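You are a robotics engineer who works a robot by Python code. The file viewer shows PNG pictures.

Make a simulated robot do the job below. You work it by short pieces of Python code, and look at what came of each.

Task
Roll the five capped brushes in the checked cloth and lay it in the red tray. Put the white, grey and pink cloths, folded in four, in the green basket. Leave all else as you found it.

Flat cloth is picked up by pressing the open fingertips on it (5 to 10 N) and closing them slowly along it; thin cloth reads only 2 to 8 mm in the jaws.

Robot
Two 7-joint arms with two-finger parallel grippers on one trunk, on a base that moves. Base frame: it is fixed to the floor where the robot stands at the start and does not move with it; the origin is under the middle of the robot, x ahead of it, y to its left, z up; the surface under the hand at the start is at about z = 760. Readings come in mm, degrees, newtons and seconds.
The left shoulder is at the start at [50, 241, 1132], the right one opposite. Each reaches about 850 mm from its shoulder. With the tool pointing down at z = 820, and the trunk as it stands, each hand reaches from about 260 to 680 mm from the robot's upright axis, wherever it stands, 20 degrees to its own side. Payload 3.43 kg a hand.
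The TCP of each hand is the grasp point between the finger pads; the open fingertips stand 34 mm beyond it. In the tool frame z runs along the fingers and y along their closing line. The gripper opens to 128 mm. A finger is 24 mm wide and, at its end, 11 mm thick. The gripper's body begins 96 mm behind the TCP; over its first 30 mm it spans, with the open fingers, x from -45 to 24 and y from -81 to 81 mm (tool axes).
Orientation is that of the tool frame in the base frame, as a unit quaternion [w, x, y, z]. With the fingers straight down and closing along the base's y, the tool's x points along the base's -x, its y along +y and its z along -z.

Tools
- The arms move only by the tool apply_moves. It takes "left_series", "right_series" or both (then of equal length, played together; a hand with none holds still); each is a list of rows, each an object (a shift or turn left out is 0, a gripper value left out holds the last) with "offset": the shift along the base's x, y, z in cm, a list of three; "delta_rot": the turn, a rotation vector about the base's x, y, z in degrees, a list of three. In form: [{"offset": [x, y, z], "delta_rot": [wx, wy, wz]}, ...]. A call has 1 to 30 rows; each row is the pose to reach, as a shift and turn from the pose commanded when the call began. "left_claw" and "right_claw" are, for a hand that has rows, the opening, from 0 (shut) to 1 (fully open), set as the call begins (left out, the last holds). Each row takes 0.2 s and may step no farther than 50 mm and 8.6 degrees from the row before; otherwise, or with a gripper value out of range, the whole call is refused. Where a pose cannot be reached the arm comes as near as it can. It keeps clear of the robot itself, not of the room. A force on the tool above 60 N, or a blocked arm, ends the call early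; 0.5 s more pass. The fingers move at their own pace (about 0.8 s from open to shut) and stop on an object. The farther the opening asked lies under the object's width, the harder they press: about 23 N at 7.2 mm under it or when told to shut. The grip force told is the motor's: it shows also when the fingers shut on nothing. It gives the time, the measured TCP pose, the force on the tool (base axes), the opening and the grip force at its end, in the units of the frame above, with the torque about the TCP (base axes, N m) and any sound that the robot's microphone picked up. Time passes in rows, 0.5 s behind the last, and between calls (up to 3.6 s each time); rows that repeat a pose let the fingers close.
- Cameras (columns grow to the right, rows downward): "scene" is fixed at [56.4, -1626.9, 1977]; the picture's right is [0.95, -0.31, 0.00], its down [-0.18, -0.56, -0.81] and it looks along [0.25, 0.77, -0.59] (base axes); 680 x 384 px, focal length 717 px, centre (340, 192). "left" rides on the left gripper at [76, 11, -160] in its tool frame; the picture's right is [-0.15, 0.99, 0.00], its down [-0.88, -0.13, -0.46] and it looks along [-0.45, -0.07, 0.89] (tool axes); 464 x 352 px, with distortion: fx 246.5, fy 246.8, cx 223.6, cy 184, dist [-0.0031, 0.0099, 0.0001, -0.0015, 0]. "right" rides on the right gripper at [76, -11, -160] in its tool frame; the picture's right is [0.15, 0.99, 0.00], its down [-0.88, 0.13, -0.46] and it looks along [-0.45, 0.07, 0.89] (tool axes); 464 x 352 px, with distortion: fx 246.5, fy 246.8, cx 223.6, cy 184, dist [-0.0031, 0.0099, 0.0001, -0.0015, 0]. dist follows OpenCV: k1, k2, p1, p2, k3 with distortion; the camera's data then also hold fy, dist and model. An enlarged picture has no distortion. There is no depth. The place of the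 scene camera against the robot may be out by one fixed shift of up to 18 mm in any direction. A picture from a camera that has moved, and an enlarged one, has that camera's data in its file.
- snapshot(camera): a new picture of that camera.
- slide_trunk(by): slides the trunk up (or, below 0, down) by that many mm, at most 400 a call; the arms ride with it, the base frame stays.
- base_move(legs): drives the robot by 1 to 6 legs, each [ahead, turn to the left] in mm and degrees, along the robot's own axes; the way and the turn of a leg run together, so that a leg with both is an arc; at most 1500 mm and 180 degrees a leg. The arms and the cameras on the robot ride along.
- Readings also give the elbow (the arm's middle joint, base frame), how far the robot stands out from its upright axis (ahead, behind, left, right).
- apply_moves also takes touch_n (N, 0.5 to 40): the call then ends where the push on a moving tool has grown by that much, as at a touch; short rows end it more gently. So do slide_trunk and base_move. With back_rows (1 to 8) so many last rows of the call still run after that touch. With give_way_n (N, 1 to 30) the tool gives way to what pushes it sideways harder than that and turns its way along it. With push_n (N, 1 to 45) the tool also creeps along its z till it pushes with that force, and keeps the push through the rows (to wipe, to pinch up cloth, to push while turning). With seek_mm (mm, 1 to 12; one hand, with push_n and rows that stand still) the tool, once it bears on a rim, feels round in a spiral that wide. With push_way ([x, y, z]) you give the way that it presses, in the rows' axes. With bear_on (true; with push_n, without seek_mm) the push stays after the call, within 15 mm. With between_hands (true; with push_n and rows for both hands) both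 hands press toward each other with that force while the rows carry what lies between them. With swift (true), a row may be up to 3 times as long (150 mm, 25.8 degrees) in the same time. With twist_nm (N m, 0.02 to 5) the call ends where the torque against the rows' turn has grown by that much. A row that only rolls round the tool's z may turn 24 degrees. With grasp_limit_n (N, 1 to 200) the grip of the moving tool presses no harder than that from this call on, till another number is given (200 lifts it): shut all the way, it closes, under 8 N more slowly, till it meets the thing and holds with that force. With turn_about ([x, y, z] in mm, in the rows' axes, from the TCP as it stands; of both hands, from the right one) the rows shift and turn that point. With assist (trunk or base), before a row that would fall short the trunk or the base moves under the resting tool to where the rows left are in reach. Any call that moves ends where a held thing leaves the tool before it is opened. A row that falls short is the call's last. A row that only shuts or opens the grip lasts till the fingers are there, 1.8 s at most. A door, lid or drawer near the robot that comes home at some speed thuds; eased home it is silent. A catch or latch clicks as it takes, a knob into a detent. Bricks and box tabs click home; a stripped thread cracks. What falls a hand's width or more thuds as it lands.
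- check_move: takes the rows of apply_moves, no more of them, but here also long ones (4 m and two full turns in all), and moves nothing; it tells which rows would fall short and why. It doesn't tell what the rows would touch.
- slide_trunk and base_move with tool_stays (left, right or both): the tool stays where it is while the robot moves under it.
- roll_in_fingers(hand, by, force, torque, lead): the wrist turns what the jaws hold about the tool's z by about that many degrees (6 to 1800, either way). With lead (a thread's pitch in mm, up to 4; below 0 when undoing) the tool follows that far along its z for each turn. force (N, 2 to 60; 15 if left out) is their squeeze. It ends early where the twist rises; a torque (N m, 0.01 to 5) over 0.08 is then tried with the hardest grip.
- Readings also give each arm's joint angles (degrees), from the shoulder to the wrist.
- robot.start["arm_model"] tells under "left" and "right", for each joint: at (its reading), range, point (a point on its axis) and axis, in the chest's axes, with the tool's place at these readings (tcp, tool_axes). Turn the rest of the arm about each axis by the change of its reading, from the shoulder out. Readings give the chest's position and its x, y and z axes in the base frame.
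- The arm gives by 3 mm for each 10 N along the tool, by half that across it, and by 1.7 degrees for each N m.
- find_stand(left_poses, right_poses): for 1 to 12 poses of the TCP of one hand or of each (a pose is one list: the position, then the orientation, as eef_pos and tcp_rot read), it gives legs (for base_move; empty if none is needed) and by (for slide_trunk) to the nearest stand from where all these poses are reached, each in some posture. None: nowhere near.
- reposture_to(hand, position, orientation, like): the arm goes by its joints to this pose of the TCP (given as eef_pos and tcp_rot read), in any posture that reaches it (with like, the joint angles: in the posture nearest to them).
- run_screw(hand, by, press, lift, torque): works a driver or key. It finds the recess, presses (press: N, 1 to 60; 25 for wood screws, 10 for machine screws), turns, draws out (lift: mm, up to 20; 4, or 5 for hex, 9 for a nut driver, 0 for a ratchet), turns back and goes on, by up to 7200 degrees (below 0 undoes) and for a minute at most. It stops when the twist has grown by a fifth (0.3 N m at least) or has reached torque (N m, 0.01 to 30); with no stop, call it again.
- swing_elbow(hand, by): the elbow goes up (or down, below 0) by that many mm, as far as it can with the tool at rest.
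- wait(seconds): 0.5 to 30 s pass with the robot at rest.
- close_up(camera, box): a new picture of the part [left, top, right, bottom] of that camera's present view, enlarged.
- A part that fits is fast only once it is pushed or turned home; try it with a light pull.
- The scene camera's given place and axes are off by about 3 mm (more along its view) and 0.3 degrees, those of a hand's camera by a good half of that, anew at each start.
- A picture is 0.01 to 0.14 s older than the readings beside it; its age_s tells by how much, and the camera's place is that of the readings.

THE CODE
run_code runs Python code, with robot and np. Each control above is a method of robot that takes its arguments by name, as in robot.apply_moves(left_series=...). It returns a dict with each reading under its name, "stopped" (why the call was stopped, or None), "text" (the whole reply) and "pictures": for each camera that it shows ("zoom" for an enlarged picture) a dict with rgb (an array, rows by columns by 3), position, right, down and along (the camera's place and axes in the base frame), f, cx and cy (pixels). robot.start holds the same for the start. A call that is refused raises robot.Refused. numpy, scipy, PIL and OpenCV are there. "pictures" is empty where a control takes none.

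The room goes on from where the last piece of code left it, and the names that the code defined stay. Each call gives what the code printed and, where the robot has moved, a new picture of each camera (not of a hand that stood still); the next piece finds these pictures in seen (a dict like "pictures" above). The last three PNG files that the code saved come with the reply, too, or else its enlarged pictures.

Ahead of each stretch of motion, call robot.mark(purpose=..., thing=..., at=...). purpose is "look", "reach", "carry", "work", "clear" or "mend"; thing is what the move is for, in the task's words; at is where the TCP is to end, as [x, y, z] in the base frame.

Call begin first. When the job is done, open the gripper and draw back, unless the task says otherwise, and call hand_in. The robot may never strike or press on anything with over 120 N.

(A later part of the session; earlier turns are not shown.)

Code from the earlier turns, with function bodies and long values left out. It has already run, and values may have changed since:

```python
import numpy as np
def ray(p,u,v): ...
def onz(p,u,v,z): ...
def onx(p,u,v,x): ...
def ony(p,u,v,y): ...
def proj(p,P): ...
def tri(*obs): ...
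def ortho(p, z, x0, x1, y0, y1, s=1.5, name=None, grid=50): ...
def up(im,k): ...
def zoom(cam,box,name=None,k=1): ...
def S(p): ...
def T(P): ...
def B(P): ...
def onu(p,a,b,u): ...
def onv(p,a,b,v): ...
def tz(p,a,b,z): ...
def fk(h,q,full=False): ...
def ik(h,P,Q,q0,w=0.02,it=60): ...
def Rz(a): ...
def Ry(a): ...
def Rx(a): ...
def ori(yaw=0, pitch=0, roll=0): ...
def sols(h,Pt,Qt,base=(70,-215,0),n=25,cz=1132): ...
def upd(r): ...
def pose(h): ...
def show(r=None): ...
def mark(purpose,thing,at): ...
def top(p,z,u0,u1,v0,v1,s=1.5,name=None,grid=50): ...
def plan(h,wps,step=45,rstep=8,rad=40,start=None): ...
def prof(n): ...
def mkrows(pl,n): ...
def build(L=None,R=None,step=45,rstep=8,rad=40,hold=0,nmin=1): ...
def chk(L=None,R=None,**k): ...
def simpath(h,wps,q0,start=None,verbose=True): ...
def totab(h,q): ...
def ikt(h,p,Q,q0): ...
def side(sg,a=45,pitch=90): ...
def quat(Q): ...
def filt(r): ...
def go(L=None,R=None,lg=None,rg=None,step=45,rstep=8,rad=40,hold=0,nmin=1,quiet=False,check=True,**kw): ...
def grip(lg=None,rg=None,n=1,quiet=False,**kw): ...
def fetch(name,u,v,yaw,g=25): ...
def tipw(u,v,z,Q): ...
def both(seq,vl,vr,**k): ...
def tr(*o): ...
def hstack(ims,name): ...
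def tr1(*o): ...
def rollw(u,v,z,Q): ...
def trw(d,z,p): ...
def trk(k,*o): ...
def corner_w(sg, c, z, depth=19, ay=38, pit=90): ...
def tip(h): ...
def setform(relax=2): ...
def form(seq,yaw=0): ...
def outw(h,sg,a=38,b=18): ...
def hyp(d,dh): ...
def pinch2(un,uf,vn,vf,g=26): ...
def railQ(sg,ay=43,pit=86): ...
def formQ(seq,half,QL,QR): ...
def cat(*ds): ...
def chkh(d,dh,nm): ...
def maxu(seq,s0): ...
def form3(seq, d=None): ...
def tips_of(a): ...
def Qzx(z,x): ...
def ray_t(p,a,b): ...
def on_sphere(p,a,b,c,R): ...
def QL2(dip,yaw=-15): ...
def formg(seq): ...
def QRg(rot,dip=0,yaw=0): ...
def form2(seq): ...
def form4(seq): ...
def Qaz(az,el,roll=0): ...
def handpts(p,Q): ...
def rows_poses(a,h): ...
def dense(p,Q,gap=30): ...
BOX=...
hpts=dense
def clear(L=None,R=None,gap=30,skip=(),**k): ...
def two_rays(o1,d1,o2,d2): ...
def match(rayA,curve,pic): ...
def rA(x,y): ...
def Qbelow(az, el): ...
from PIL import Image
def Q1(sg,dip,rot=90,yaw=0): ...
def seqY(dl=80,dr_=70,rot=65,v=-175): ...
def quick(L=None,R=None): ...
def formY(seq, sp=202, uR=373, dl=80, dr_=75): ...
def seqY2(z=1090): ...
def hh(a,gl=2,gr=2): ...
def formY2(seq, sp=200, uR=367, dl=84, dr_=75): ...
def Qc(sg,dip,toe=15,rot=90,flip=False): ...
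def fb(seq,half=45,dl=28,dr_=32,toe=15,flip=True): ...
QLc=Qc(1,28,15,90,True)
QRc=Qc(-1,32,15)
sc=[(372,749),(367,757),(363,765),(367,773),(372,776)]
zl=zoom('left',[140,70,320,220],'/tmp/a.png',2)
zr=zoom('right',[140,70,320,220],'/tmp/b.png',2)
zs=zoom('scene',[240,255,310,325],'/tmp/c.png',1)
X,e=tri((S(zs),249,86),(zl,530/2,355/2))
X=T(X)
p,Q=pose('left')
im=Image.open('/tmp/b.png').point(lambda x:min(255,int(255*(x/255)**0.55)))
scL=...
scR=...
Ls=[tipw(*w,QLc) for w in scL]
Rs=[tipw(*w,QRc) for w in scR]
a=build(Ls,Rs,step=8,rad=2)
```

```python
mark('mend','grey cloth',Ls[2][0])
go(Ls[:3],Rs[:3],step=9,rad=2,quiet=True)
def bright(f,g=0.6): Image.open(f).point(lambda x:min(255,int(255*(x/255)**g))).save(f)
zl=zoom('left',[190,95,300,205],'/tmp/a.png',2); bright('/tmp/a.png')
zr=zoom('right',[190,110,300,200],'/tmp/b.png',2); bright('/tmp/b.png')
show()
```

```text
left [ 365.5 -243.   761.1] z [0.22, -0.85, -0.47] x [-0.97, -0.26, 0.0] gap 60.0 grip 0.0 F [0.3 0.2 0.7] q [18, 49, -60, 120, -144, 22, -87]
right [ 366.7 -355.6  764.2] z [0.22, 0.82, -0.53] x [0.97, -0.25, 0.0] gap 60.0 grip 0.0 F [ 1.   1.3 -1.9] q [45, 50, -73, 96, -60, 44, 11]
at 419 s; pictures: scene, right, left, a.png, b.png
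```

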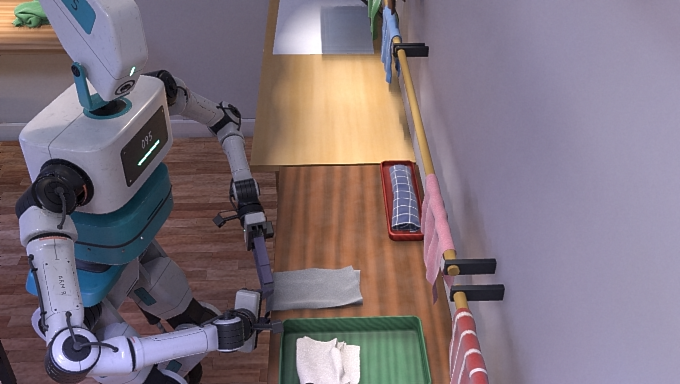

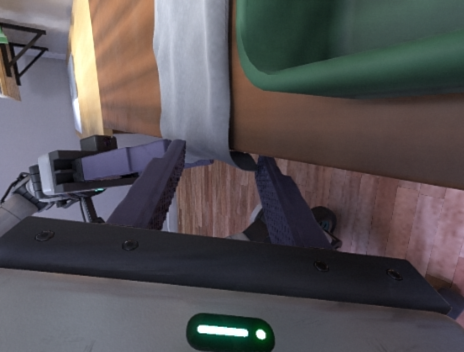

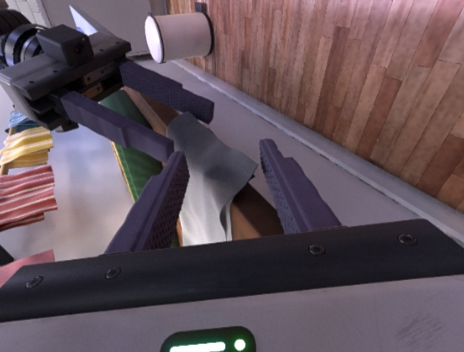

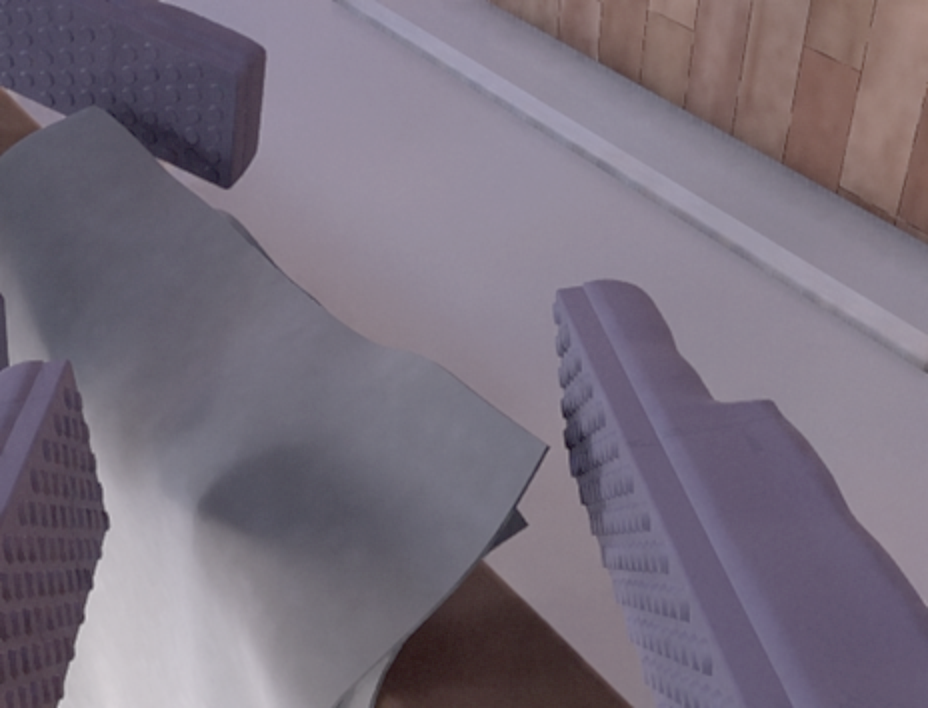

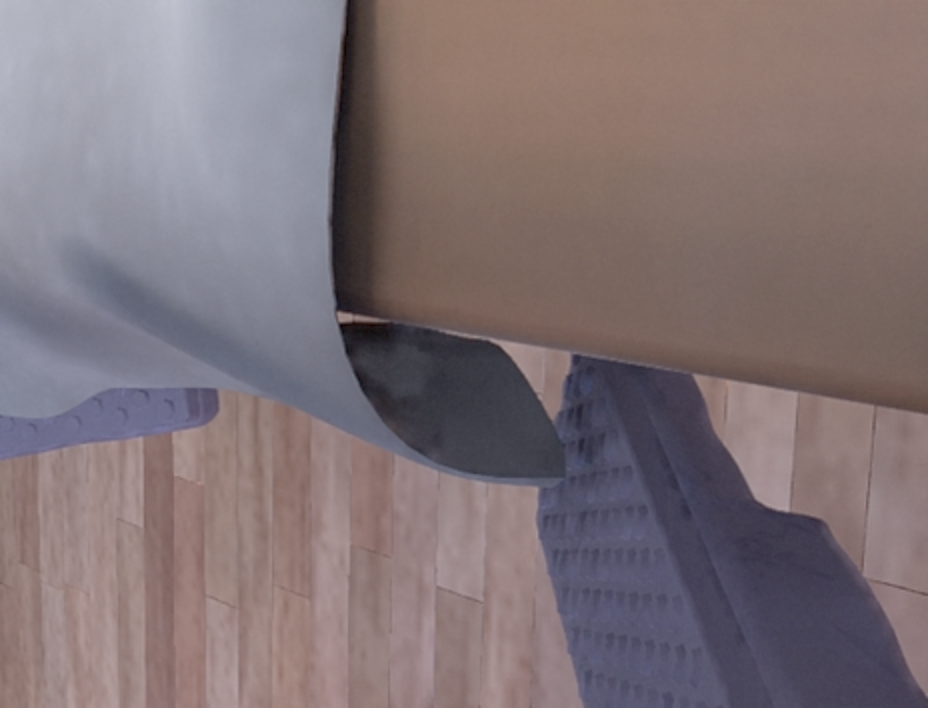

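```python
p,Q=pose('left')
for nm,(a,b),P1,P2 in(('low',(527,524),(364.8,-228,738),(371.6,-238,732.9)),('top',(548,446),(354.5,-228,740.2),(359.5,-236,736.2))):
    o,d=ray_t(zl,a/2,b/2); d2=np.array(P2)-np.array(P1); d2/=np.linalg.norm(d2)
    X,e=two_rays(o,d,np.array(P1),d2); print(nm,np.round(X,1),round(e,1),'tool',np.round((X-p)@Q,1))
    print([ (np.round(onv(zl,a/2,b/2,v)).tolist(), np.round((onv(zl,a/2,b/2,v)-p)@Q).tolist()) for v in(-232,-240,-248)])
X,e=tri((zr,562/2,483/2),(zl,97/2,108/2)); X=T(X); p,Q=pose('right'); print('fold tip',np.round(X,1),e,'tool',np.round((X-p)@Q,1))
o,d=ray_t(zr,562/2,483/2); o=(o-p)@Q; d=d@Q; print('on pad plane',np.round(o+d*(29-o[1])/d[1],1), 'pad tip seen',end=' ')
o,d=ray_t(zr,537/2,515/2); o=(o-p)@Q; d=d@Q; print(np.round(o+d*(34-o[2])/d[2],1))
zs=zoom('scene',[245,255,305,315],'/tmp/c.png',2)
```

```text
low [ 375.4 -242.3  731.7] 2.6 tool [-9.8 25.  15.5]
[([366.0, -232.0, 741.0], [-3.0, 23.0, 0.0]), ([374.0, -240.0, 734.0], [-9.0, 24.0, 12.0]), ([382.0, -248.0, 728.0], [-15.0, 25.0, 23.0])]
top [ 358.1 -234.1  737. ] 0.4 tool [ 4.8 26.2  2.1]
[([356.0, -232.0, 739.0], [6.0, 26.0, -1.0]), ([363.0, -240.0, 732.0], [1.0, 27.0, 11.0]), ([371.0, -248.0, 726.0], [-4.0, 28.0, 22.0])]
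fold tip [ 367.8 -360.6  738. ] [1.6, 1.6] tool [ 2.3 24.6 10. ]
on pad plane [-6.4 29.  34.6] pad tip seen [-10.4  27.   34. ]
at 419 s; pictures: c.png
```

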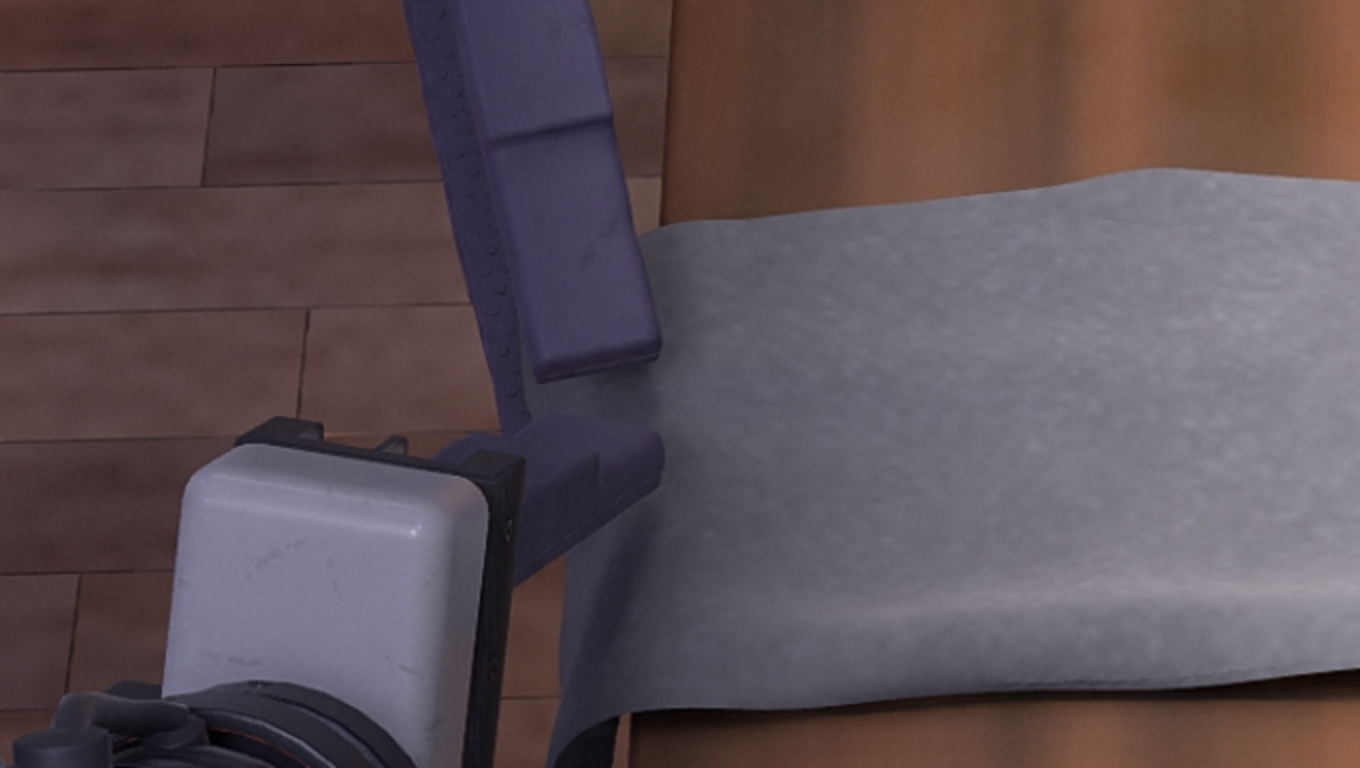

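```python
scL=[(378.5,-272,745),(377.5,-272,751),(371,-272,756),(363,-272,762),(357,-271,770),(354,-270,779),(356,-270,785),(371,-270,785)]
scR=[(375,-329,746),(374,-329,750),(369,-329,755),(363,-329,762),(359,-330,770),(357,-331,777),(358,-331,782),(368,-331,782)]
Ls=[tipw(*w,QLc) for w in scL]; Rs=[tipw(*w,QRc) for w in scR]
mark('reach','grey cloth',Ls[-1][0])
go(Ls,Rs,step=6,rad=1.5)
zl=zoom('left',[170,90,300,215],'/tmp/a.png',2); bright('/tmp/a.png')
zr=zoom('right',[170,100,300,205],'/tmp/b.png',2); bright('/tmp/b.png')
```

```text
t 422.5 stopped: None
left [ 363.2 -241.1  800.5] z [0.23, -0.85, -0.47] x [-0.96, -0.26, 0.0] gap 60.0 grip 0.0 F [-0.2 -0.7  0.9] q [18, 51, -57, 126, -145, 28, -83]
right [ 361.  -358.9  800. ] z [0.22, 0.82, -0.53] x [0.96, -0.26, 0.0] gap 60.0 grip 0.0 F [-2.4  3.8 -1.4] q [48, 54, -73, 102, -61, 44, 16]
at 422 s; pictures: scene, right, left, a.png, b.png
```

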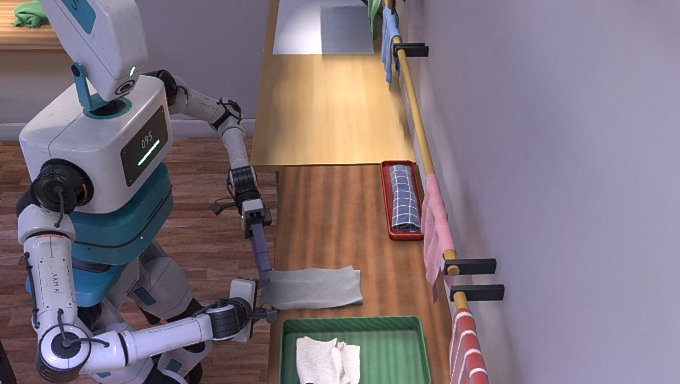

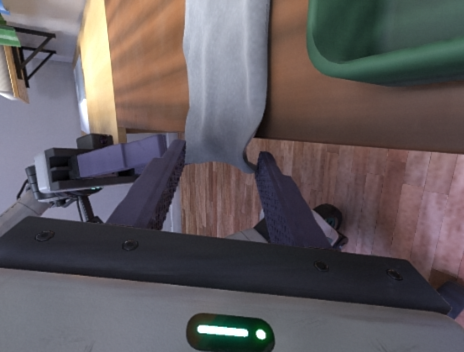

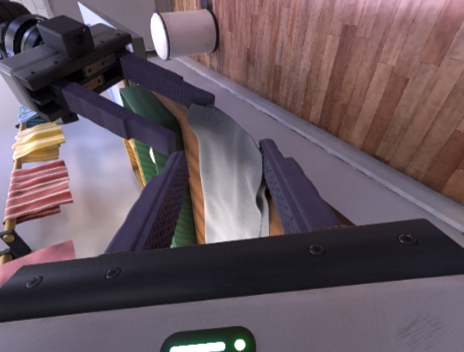

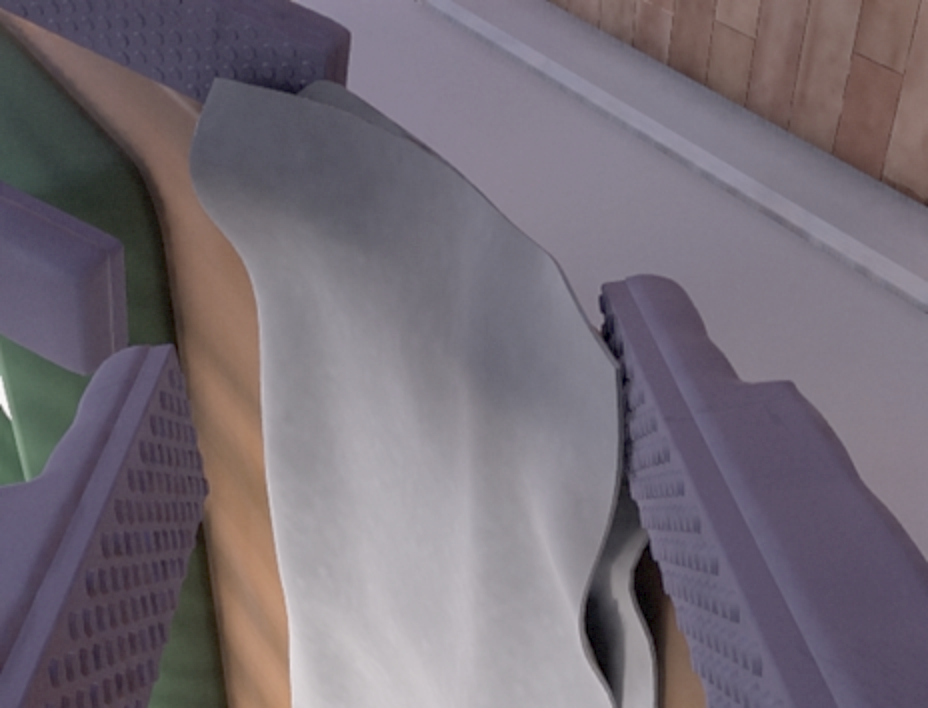

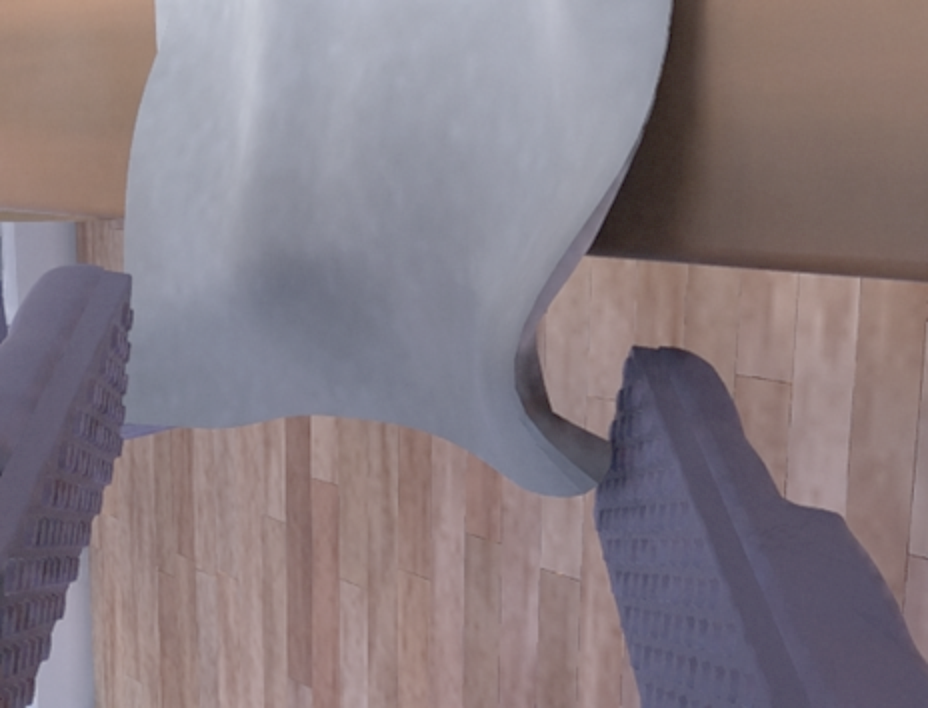

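```python
p,Q=pose('right')
for a,b in(((610,460),(215,80)),((610,460),(330,82)),((560,496),(330,82)),((520,380),(192,160))):
    X,e=tri((zr,a[0]/2,a[1]/2),(zl,b[0]/2,b[1]/2)); X=T(X); print(np.round(X,1),e,'tool',np.round((X-p)@Q,1))
print('right pad tip in left cam',[np.round(proj(zl,B(p+Q@np.array([x,30,34])))*2) for x in(12,-12)],[np.round(proj(zl,B(p+Q@np.array([x,30,10])))*2) for x in(12,-12)])
zs=zoom('scene',[245,262,300,322],'/tmp/c.png',2); bright('/tmp/c.png')
zl2=zoom('left',[235,150,295,220],'/tmp/a.png',2); bright('/tmp/a.png')
zl3=zoom('left',[175,80,240,130],'/tmp/b.png',2); bright('/tmp/b.png')
```

```text
[ 362.2 -361.4  772.1] [3.5, 3.5] tool [ 1.8 24.8 12.9]
[ 358.6 -343.1  756.7] [2.8, 2.8] tool [-6.5 29.1 35.2]
[ 354.2 -336.5  759.9] [1.5, 1.5] tool [-12.4  23.6  37.9]
[ 372.5 -355.5  781. ] [2.3, 2.3] tool [10.2 12.9 15.4]
right pad tip in left cam [array([321., 172.]), array([330.,  67.])] [array([219., 124.]), array([220.,  17.])]
at 422 s; pictures: c.png, a.png, b.png
```

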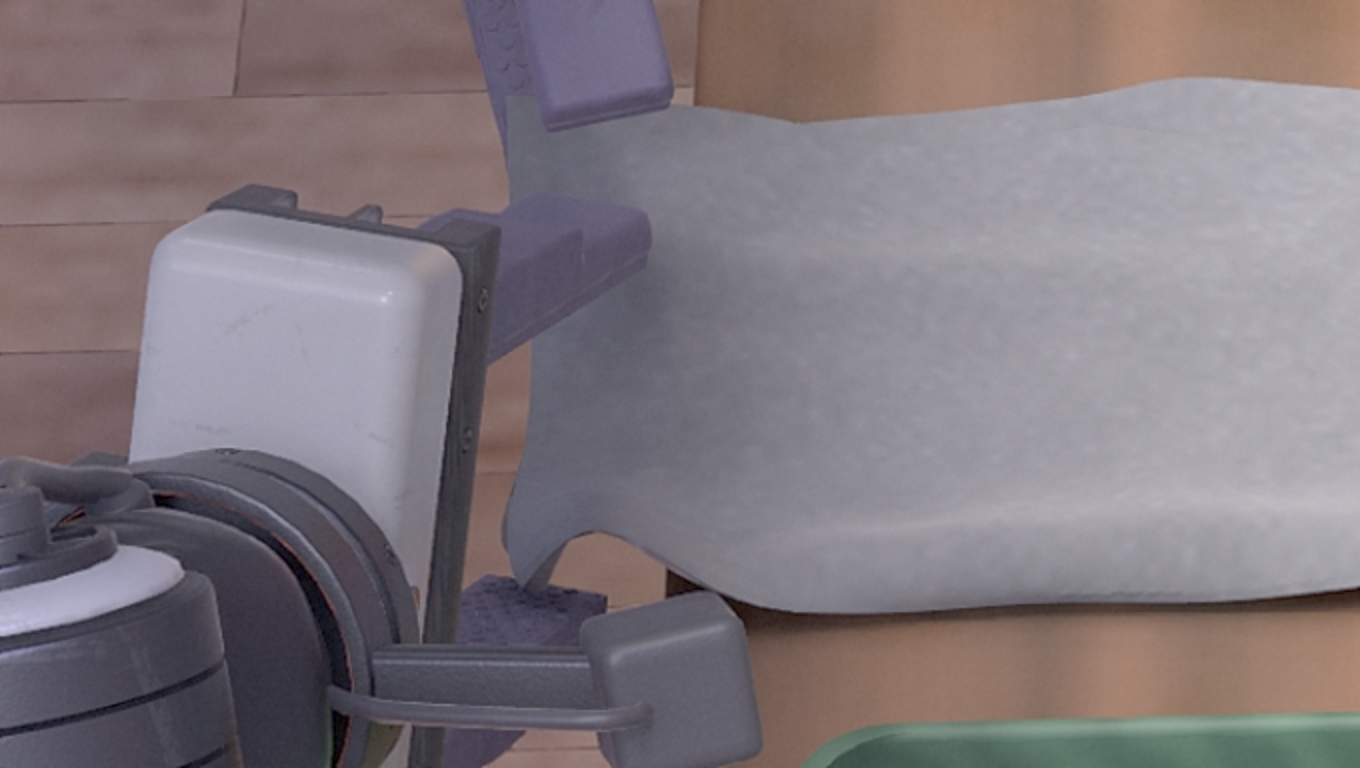

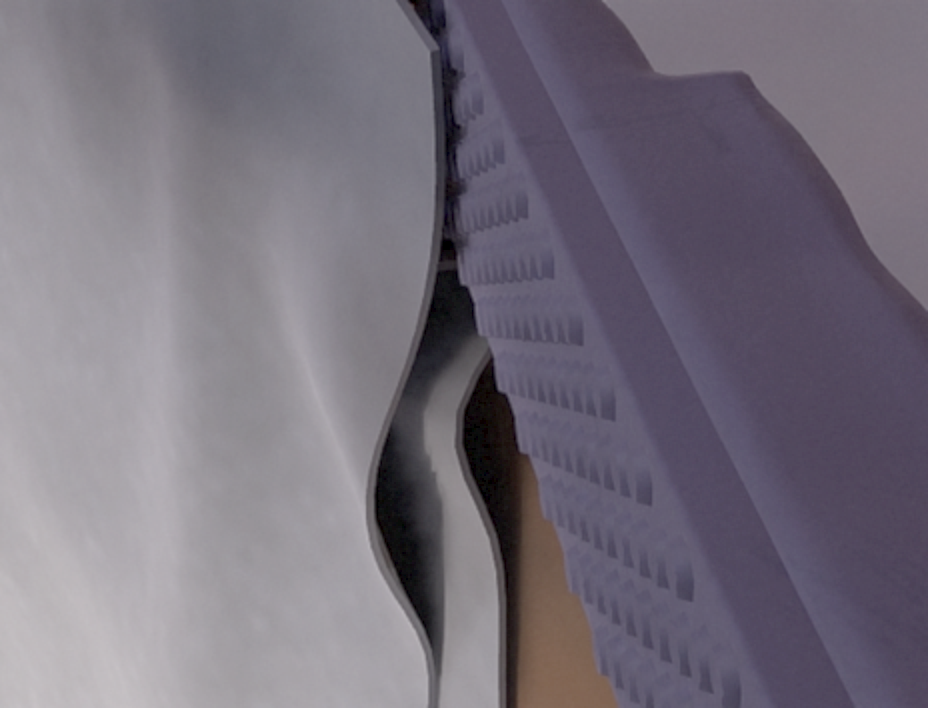

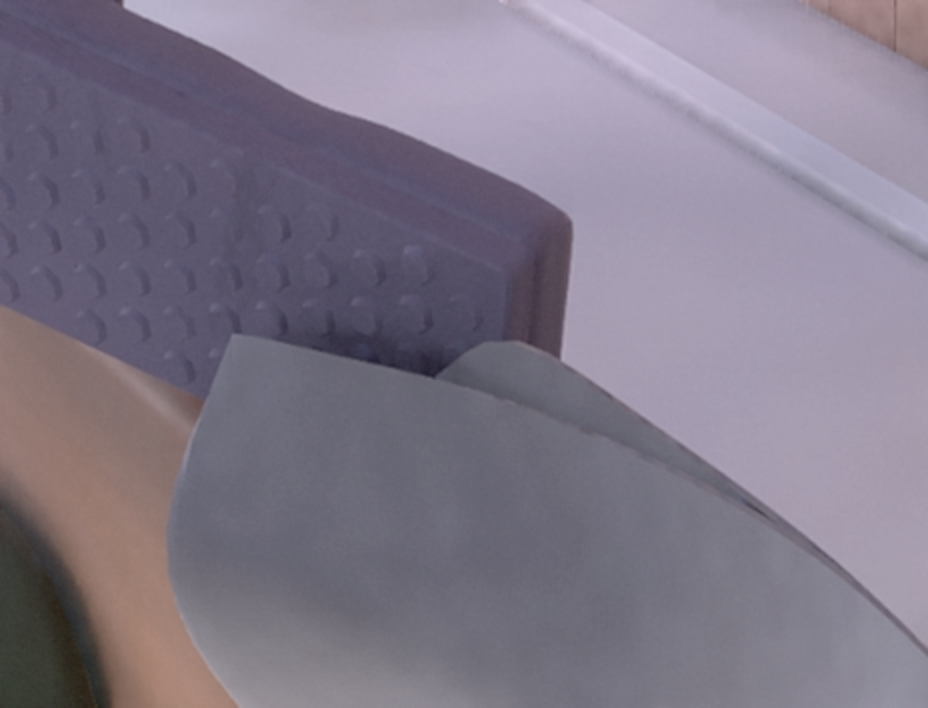

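```python
mark('reach','grey cloth',pose('right')[0])
go(R=[tipw(369,-334,776,QRc)],rg=0,hold=2,quiet=True)
Lm=[tipw(364,-262,779,QLc),tipw(364,-222,788,QLc),tipw(378,-232,824,QLc),tipw(406,-272,822,QLc),tipw(406,-273,808,QLc)]
clear(Lm,gap=60,step=10,rad=10)
mark('mend','grey cloth',Lm[-1][0])
go(Lm,step=22,rad=10)
zl=zoom('left',[150,80,300,225],'/tmp/a.png',2); bright('/tmp/a.png')
zs=zoom('scene',[245,255,305,322],'/tmp/c.png',2); bright('/tmp/c.png')
```

```text
left {'table': (10, 1)}
t 425.6 stopped: None
left [ 397.8 -244.2  824.2] z [0.23, -0.85, -0.47] x [-0.97, -0.26, -0.01] gap 60.0 grip 0.1 F [ 0.9 -0.3  1. ] q [27, 52, -59, 124, -134, 28, -87]
right [ 361.2 -362.   793.9] z [0.22, 0.82, -0.53] x [0.96, -0.26, 0.0] gap 2.3 grip 23.1 F [0.5 3.1 1.4] q [47, 54, -72, 101, -60, 45, 15]
at 426 s; pictures: scene, right, left, a.png, c.png
```

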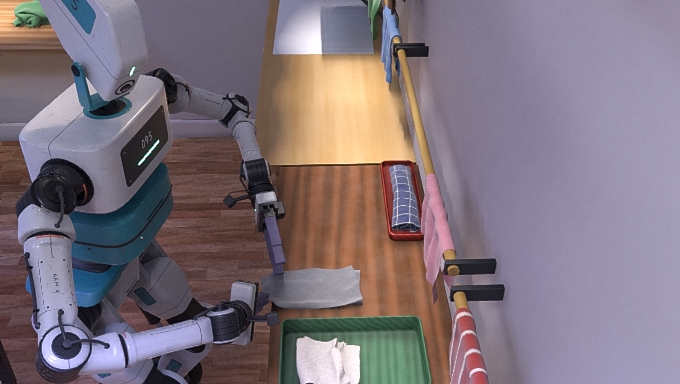

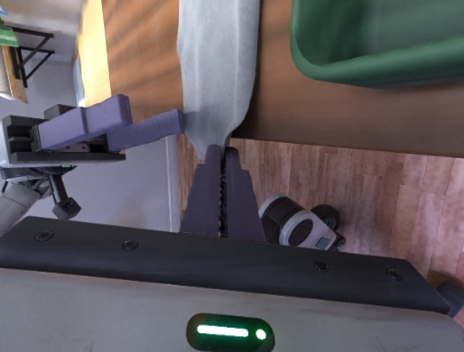

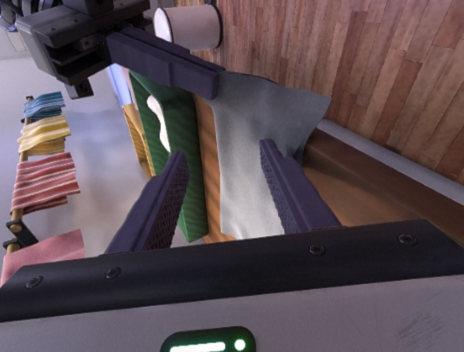

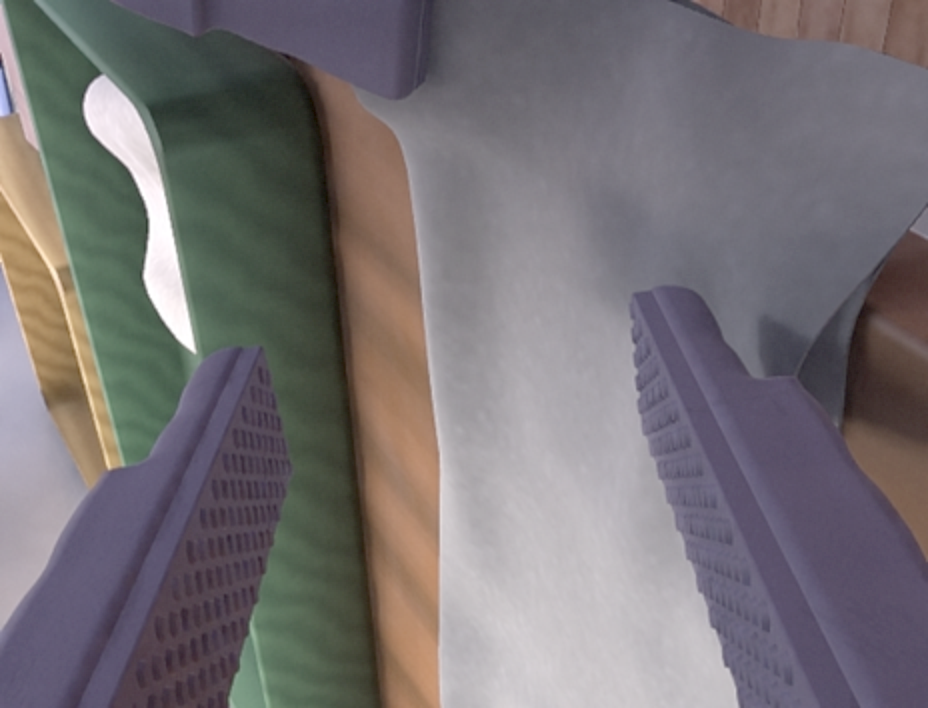

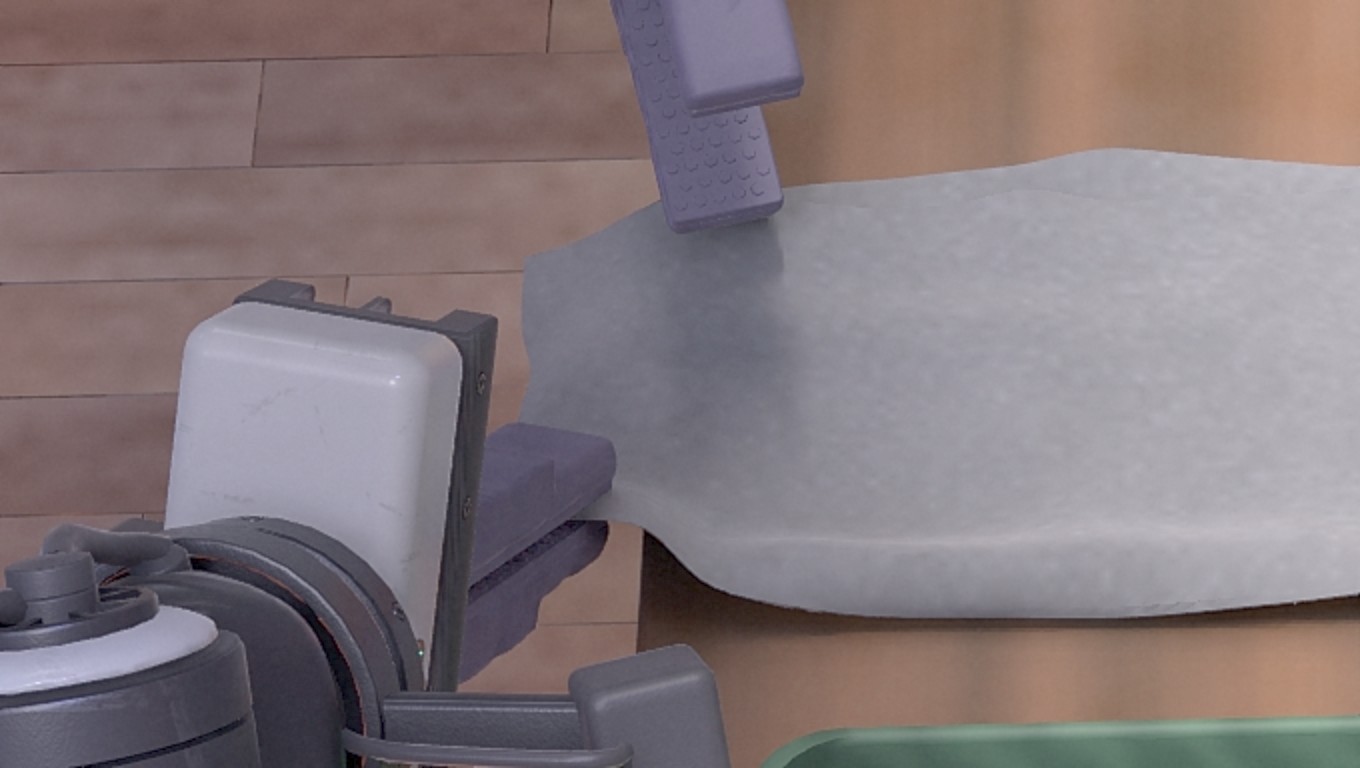

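```python
r=go([tipw(406,-273,795,QLc)],step=3,touch_n=5)
```

```text
t 427.7 stopped: stopped in row 6 (left hand): the force on the tool changed by as much as was asked; the commanded pose now lies on the row's line, as far along as the tool got
left [ 398.5 -243.9  814. ] z [0.23, -0.86, -0.47] x [-0.97, -0.26, 0.0] gap 59.7 grip 0.1 F [ 1.3 -1.3  2. ] q [27, 52, -60, 122, -134, 26, -88]
right [ 361.1 -362.   793.8] z [0.22, 0.82, -0.53] x [0.96, -0.26, 0.0] gap 2.3 grip 23.0 F [0.3 3.1 1.4] q [47, 54, -72, 101, -60, 45, 15]
  > stopped in row 6 (left hand): the force on the tool changed by as much as was asked; the commanded pose now lies on the row's line, as far along as the tool got
at 428 s; pictures: scene, left
```

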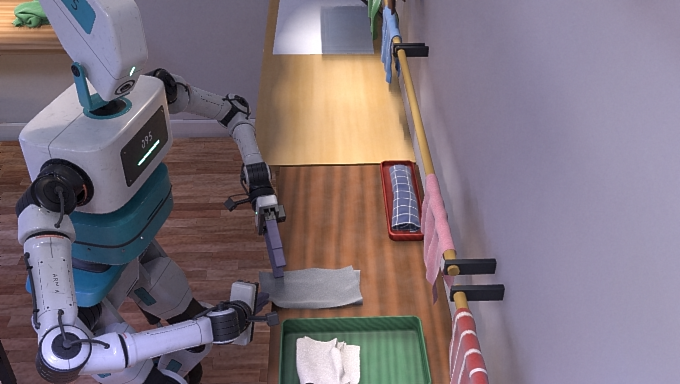

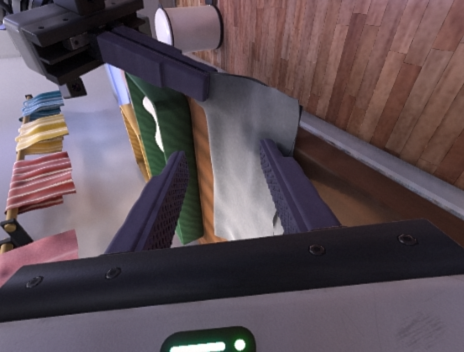

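```python
t0=tip('left'); tR=tip('right')
go([tipw(t0[0]+1,t0[1],t0[2]-0.8,QLc),tipw(t0[0]+13,t0[1],t0[2]-0.8,QLc)],[tipw(tR[0]+4,tR[1],tR[2],QRc)],step=5,rad=0.5)
zl=zoom('left',[230,50,340,170],'/tmp/a.png',2); bright('/tmp/a.png')
zs=zoom('scene',[245,255,305,322],'/tmp/c.png',2); bright('/tmp/c.png')
```

```text
t 428.9 stopped: None
left [ 411.1 -244.1  813.8] z [0.23, -0.85, -0.47] x [-0.96, -0.26, -0.0] gap 59.3 grip 0.0 F [-1.1 -1.2  4. ] q [29, 52, -60, 120, -131, 26, -89]
right [ 365.1 -361.9  794.1] z [0.22, 0.82, -0.53] x [0.96, -0.26, 0.0] gap 2.3 grip 22.7 F [-0.5  2.8  1.4] q [48, 53, -72, 100, -60, 45, 15]
at 429 s; pictures: scene, right, left, a.png, c.png
```

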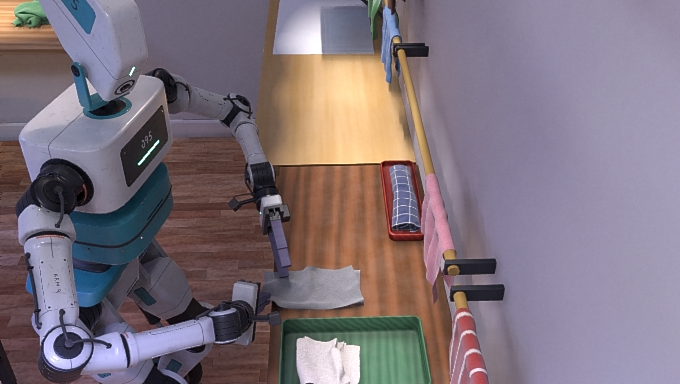

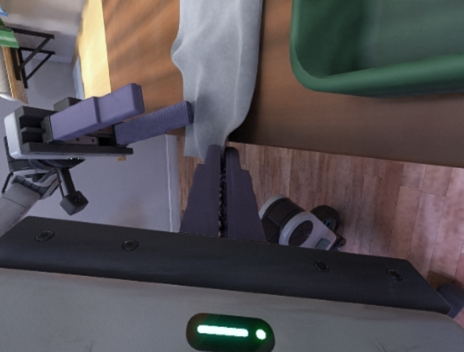

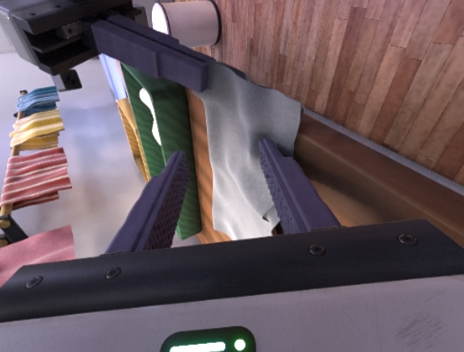

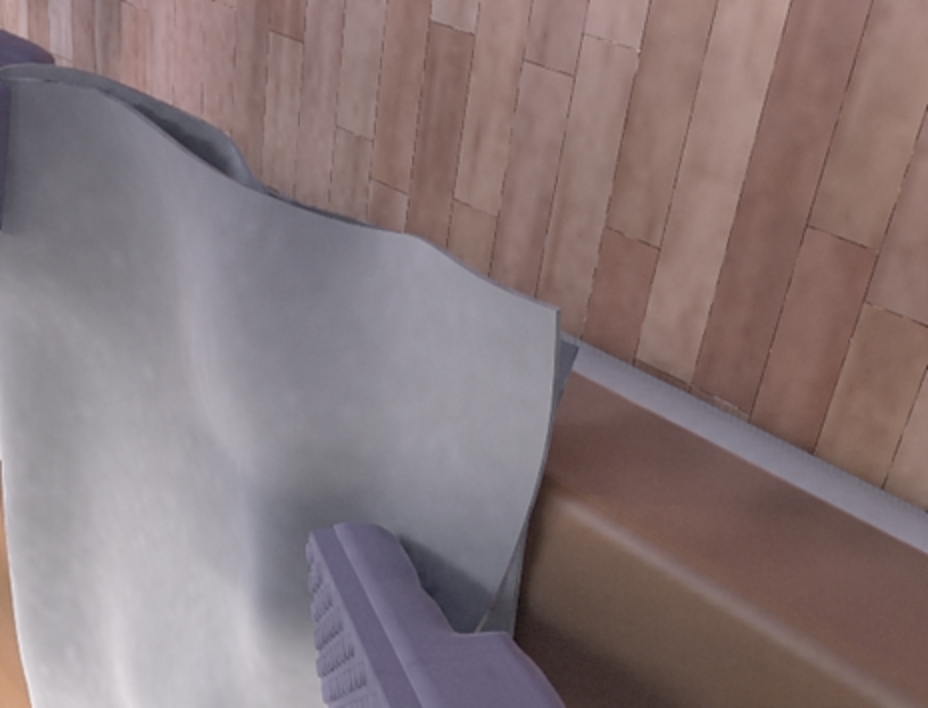

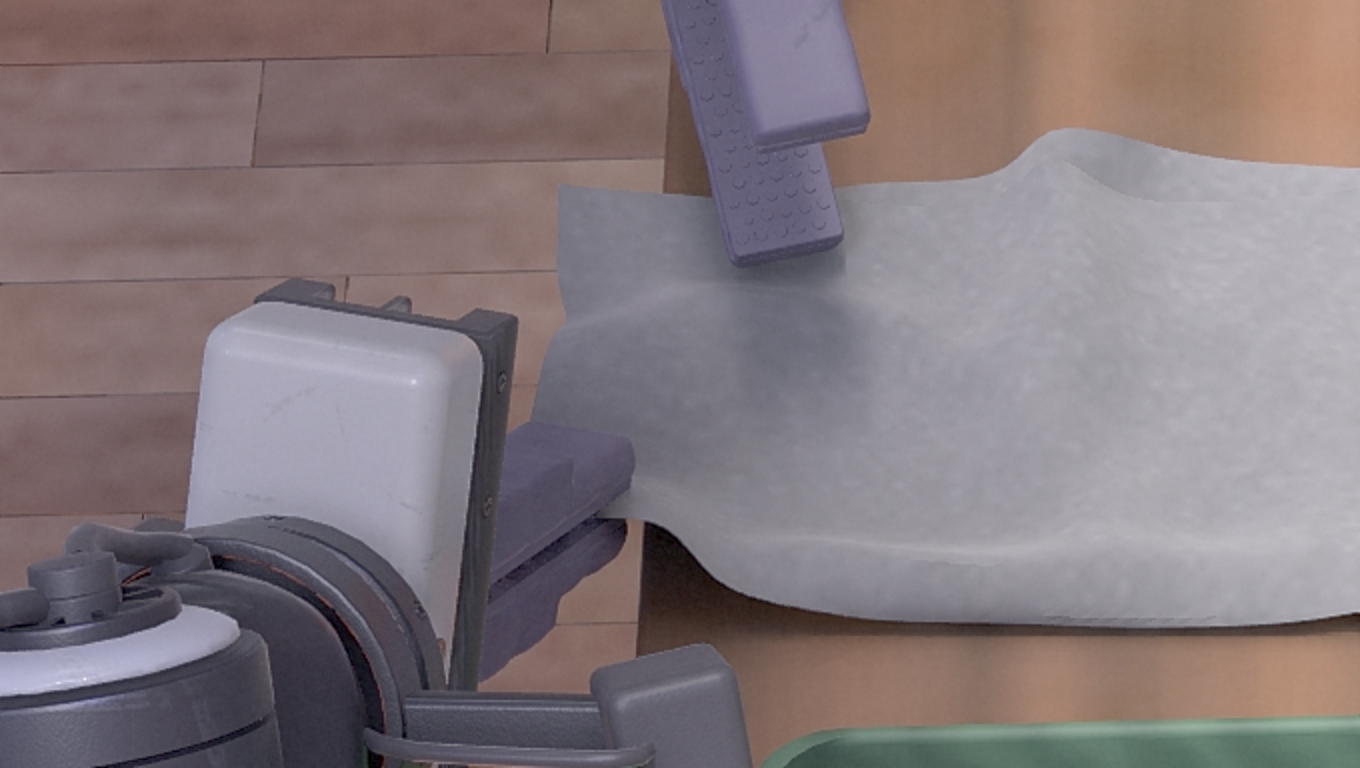

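```python
t0=tip('left')
Lm=[tipw(t0[0],t0[1]+3,t0[2]+20,QLc),tipw(385,-212,818,QLc),tipw(366,-206,800,QLc),tipw(367,-215,765,QLc)]
clear(Lm,gap=60,step=8,rad=10)
mark('reach','grey cloth',Lm[-1][0])
go(Lm,step=24,rad=10)
zl=zoom('left',[190,95,320,215],'/tmp/a.png',2); bright('/tmp/a.png')
zs=zoom('scene',[245,255,305,322],'/tmp/c.png',2); bright('/tmp/c.png')
zr=zoom('right',[150,110,250,185],'/tmp/b.png',2); bright('/tmp/b.png')
```

```text
left {'table': (6, 1)}
t 430.8 stopped: None
left [ 359.6 -185.9  780. ] z [0.23, -0.85, -0.47] x [-0.97, -0.26, -0.0] gap 60.0 grip 0.0 F [ 1.  -1.1  1.4] q [15, 62, -59, 126, -137, 15, -90]
right [ 365.3 -362.   794. ] z [0.22, 0.82, -0.53] x [0.96, -0.26, 0.0] gap 2.3 grip 22.5 F [-0.4  2.7  1.5] q [48, 53, -72, 100, -60, 45, 15]
at 431 s; pictures: scene, left, a.png, c.png, b.png
```

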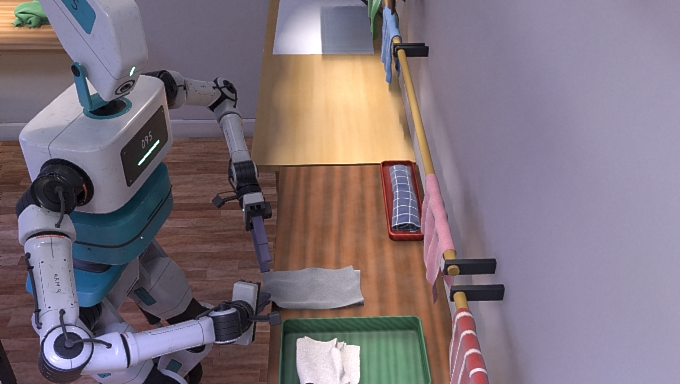

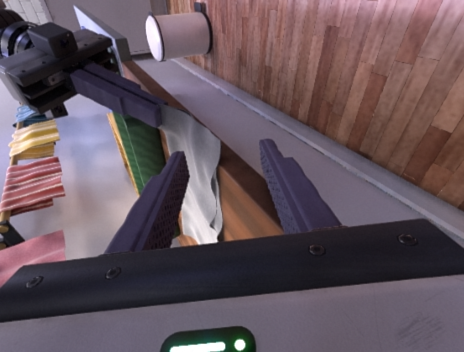

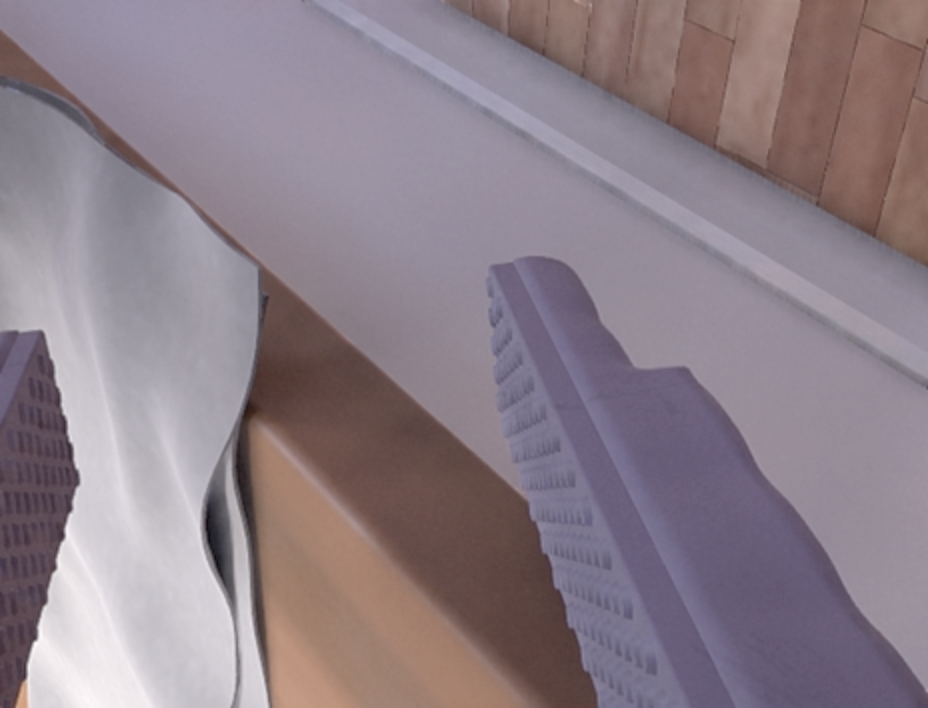

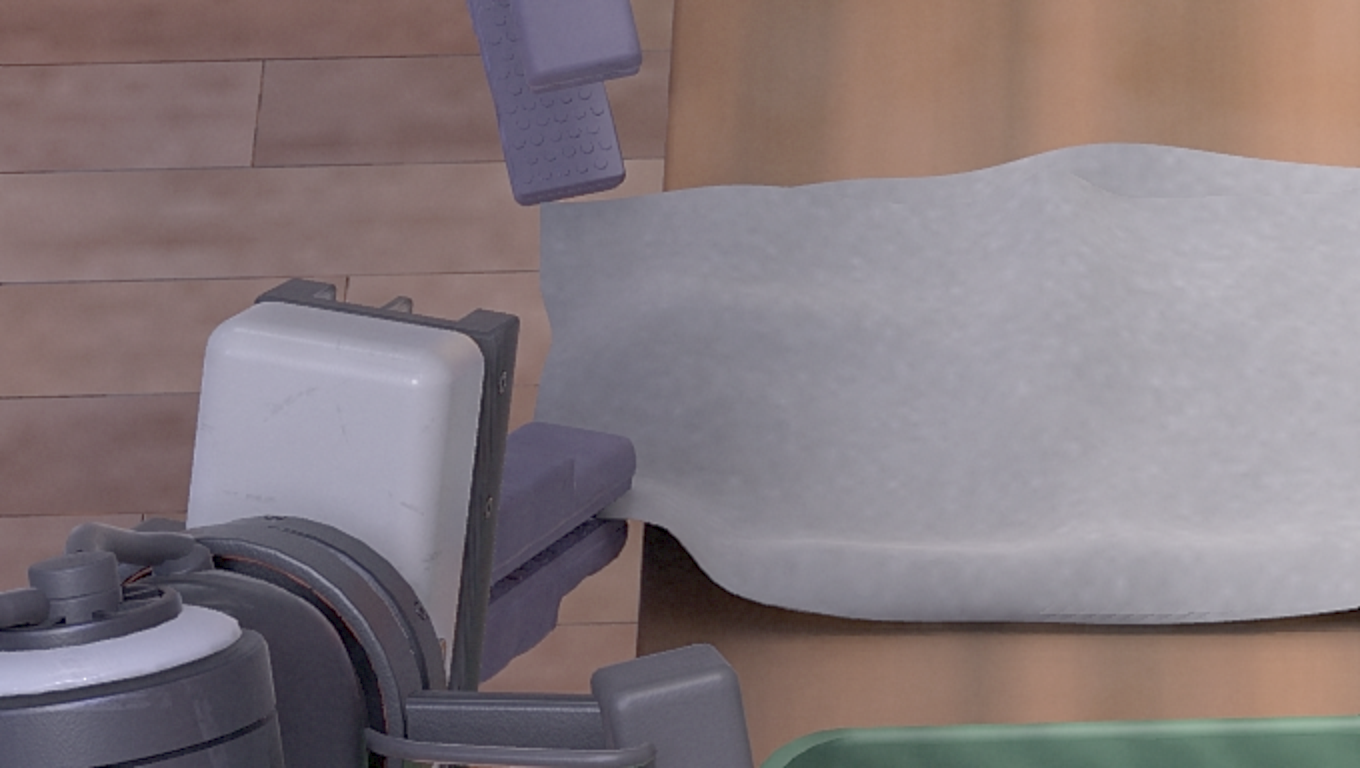

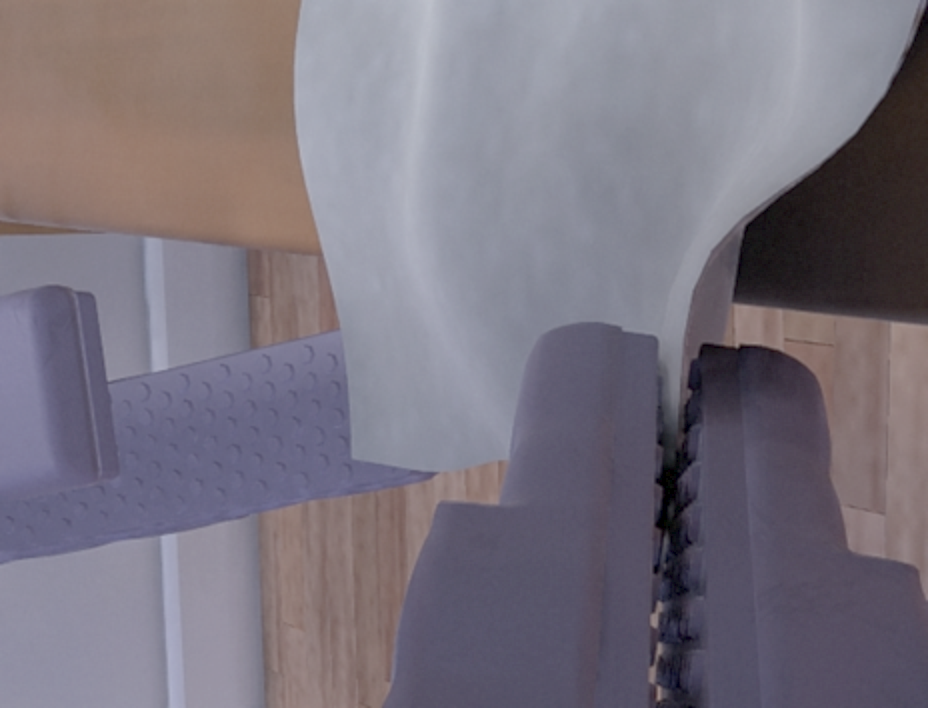

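```python
print(tr((S(zs),541,204),(zl,258,267)),tr((zr,352,459),(zl,258,267)))
print([np.round(onv(zl,268/2,297/2,v),1) for v in(-234,-238,-242)])
print('edge',tz(zl,262/2,425/2,760))
```

```text
(array([ 357.8, -229.8,  757.8]), [0.4, 0.4]) (array([ 357.7, -226.3,  760.1]), [1.6, 1.6])
[array([ 366.8, -234. ,  754.1]), array([ 369.5, -238. ,  751.9]), array([ 372.3, -242. ,  749.8])]
edge [ 383.9 -226.2  760. ]
at 431 s; pictures: none, as the robot has not moved
```

```python
Lm=[tipw(372,-260,764,QLc),tipw(372,-260,773,QLc)]
clear(Lm,gap=60,step=5,rad=2); 
mark('reach','grey cloth',Lm[-1][0])
go(Lm,step=14,rad=2,quiet=True)
zl=zoom('left',[190,95,320,215],'/tmp/b.png',2); bright('/tmp/b.png')
p,Q=pose('left'); w=hpts(p,Q,2); print(np.linalg.norm(np.maximum(np.maximum(np.array(BOX['table'][0])-w,w-np.array(BOX['table'][1])),0),axis=1).min())
grip(0,None,n=4)
zl=zoom('left',[170,95,290,215],'/tmp/a.png',2); bright('/tmp/a.png')
zs=zoom('scene',[245,255,305,322],'/tmp/c.png',2); bright('/tmp/c.png')
```

```text
left {'table': (5, 10)}
2.9206758248719416
t 434.0 stopped: None
left [ 364.4 -230.5  788.9] z [0.23, -0.85, -0.47] x [-0.97, -0.26, 0.0] gap 2.3 grip 22.8 F [ 0.6 -0.6  0.5] q [16, 53, -57, 125, -141, 24, -87]
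right [ 365.3 -362.   794. ] z [0.22, 0.82, -0.53] x [0.96, -0.26, 0.0] gap 2.3 grip 23.0 F [-0.4  2.7  1.5] q [48, 53, -72, 100, -60, 45, 15]
at 434 s; pictures: scene, left, b.png, a.png, c.png
```

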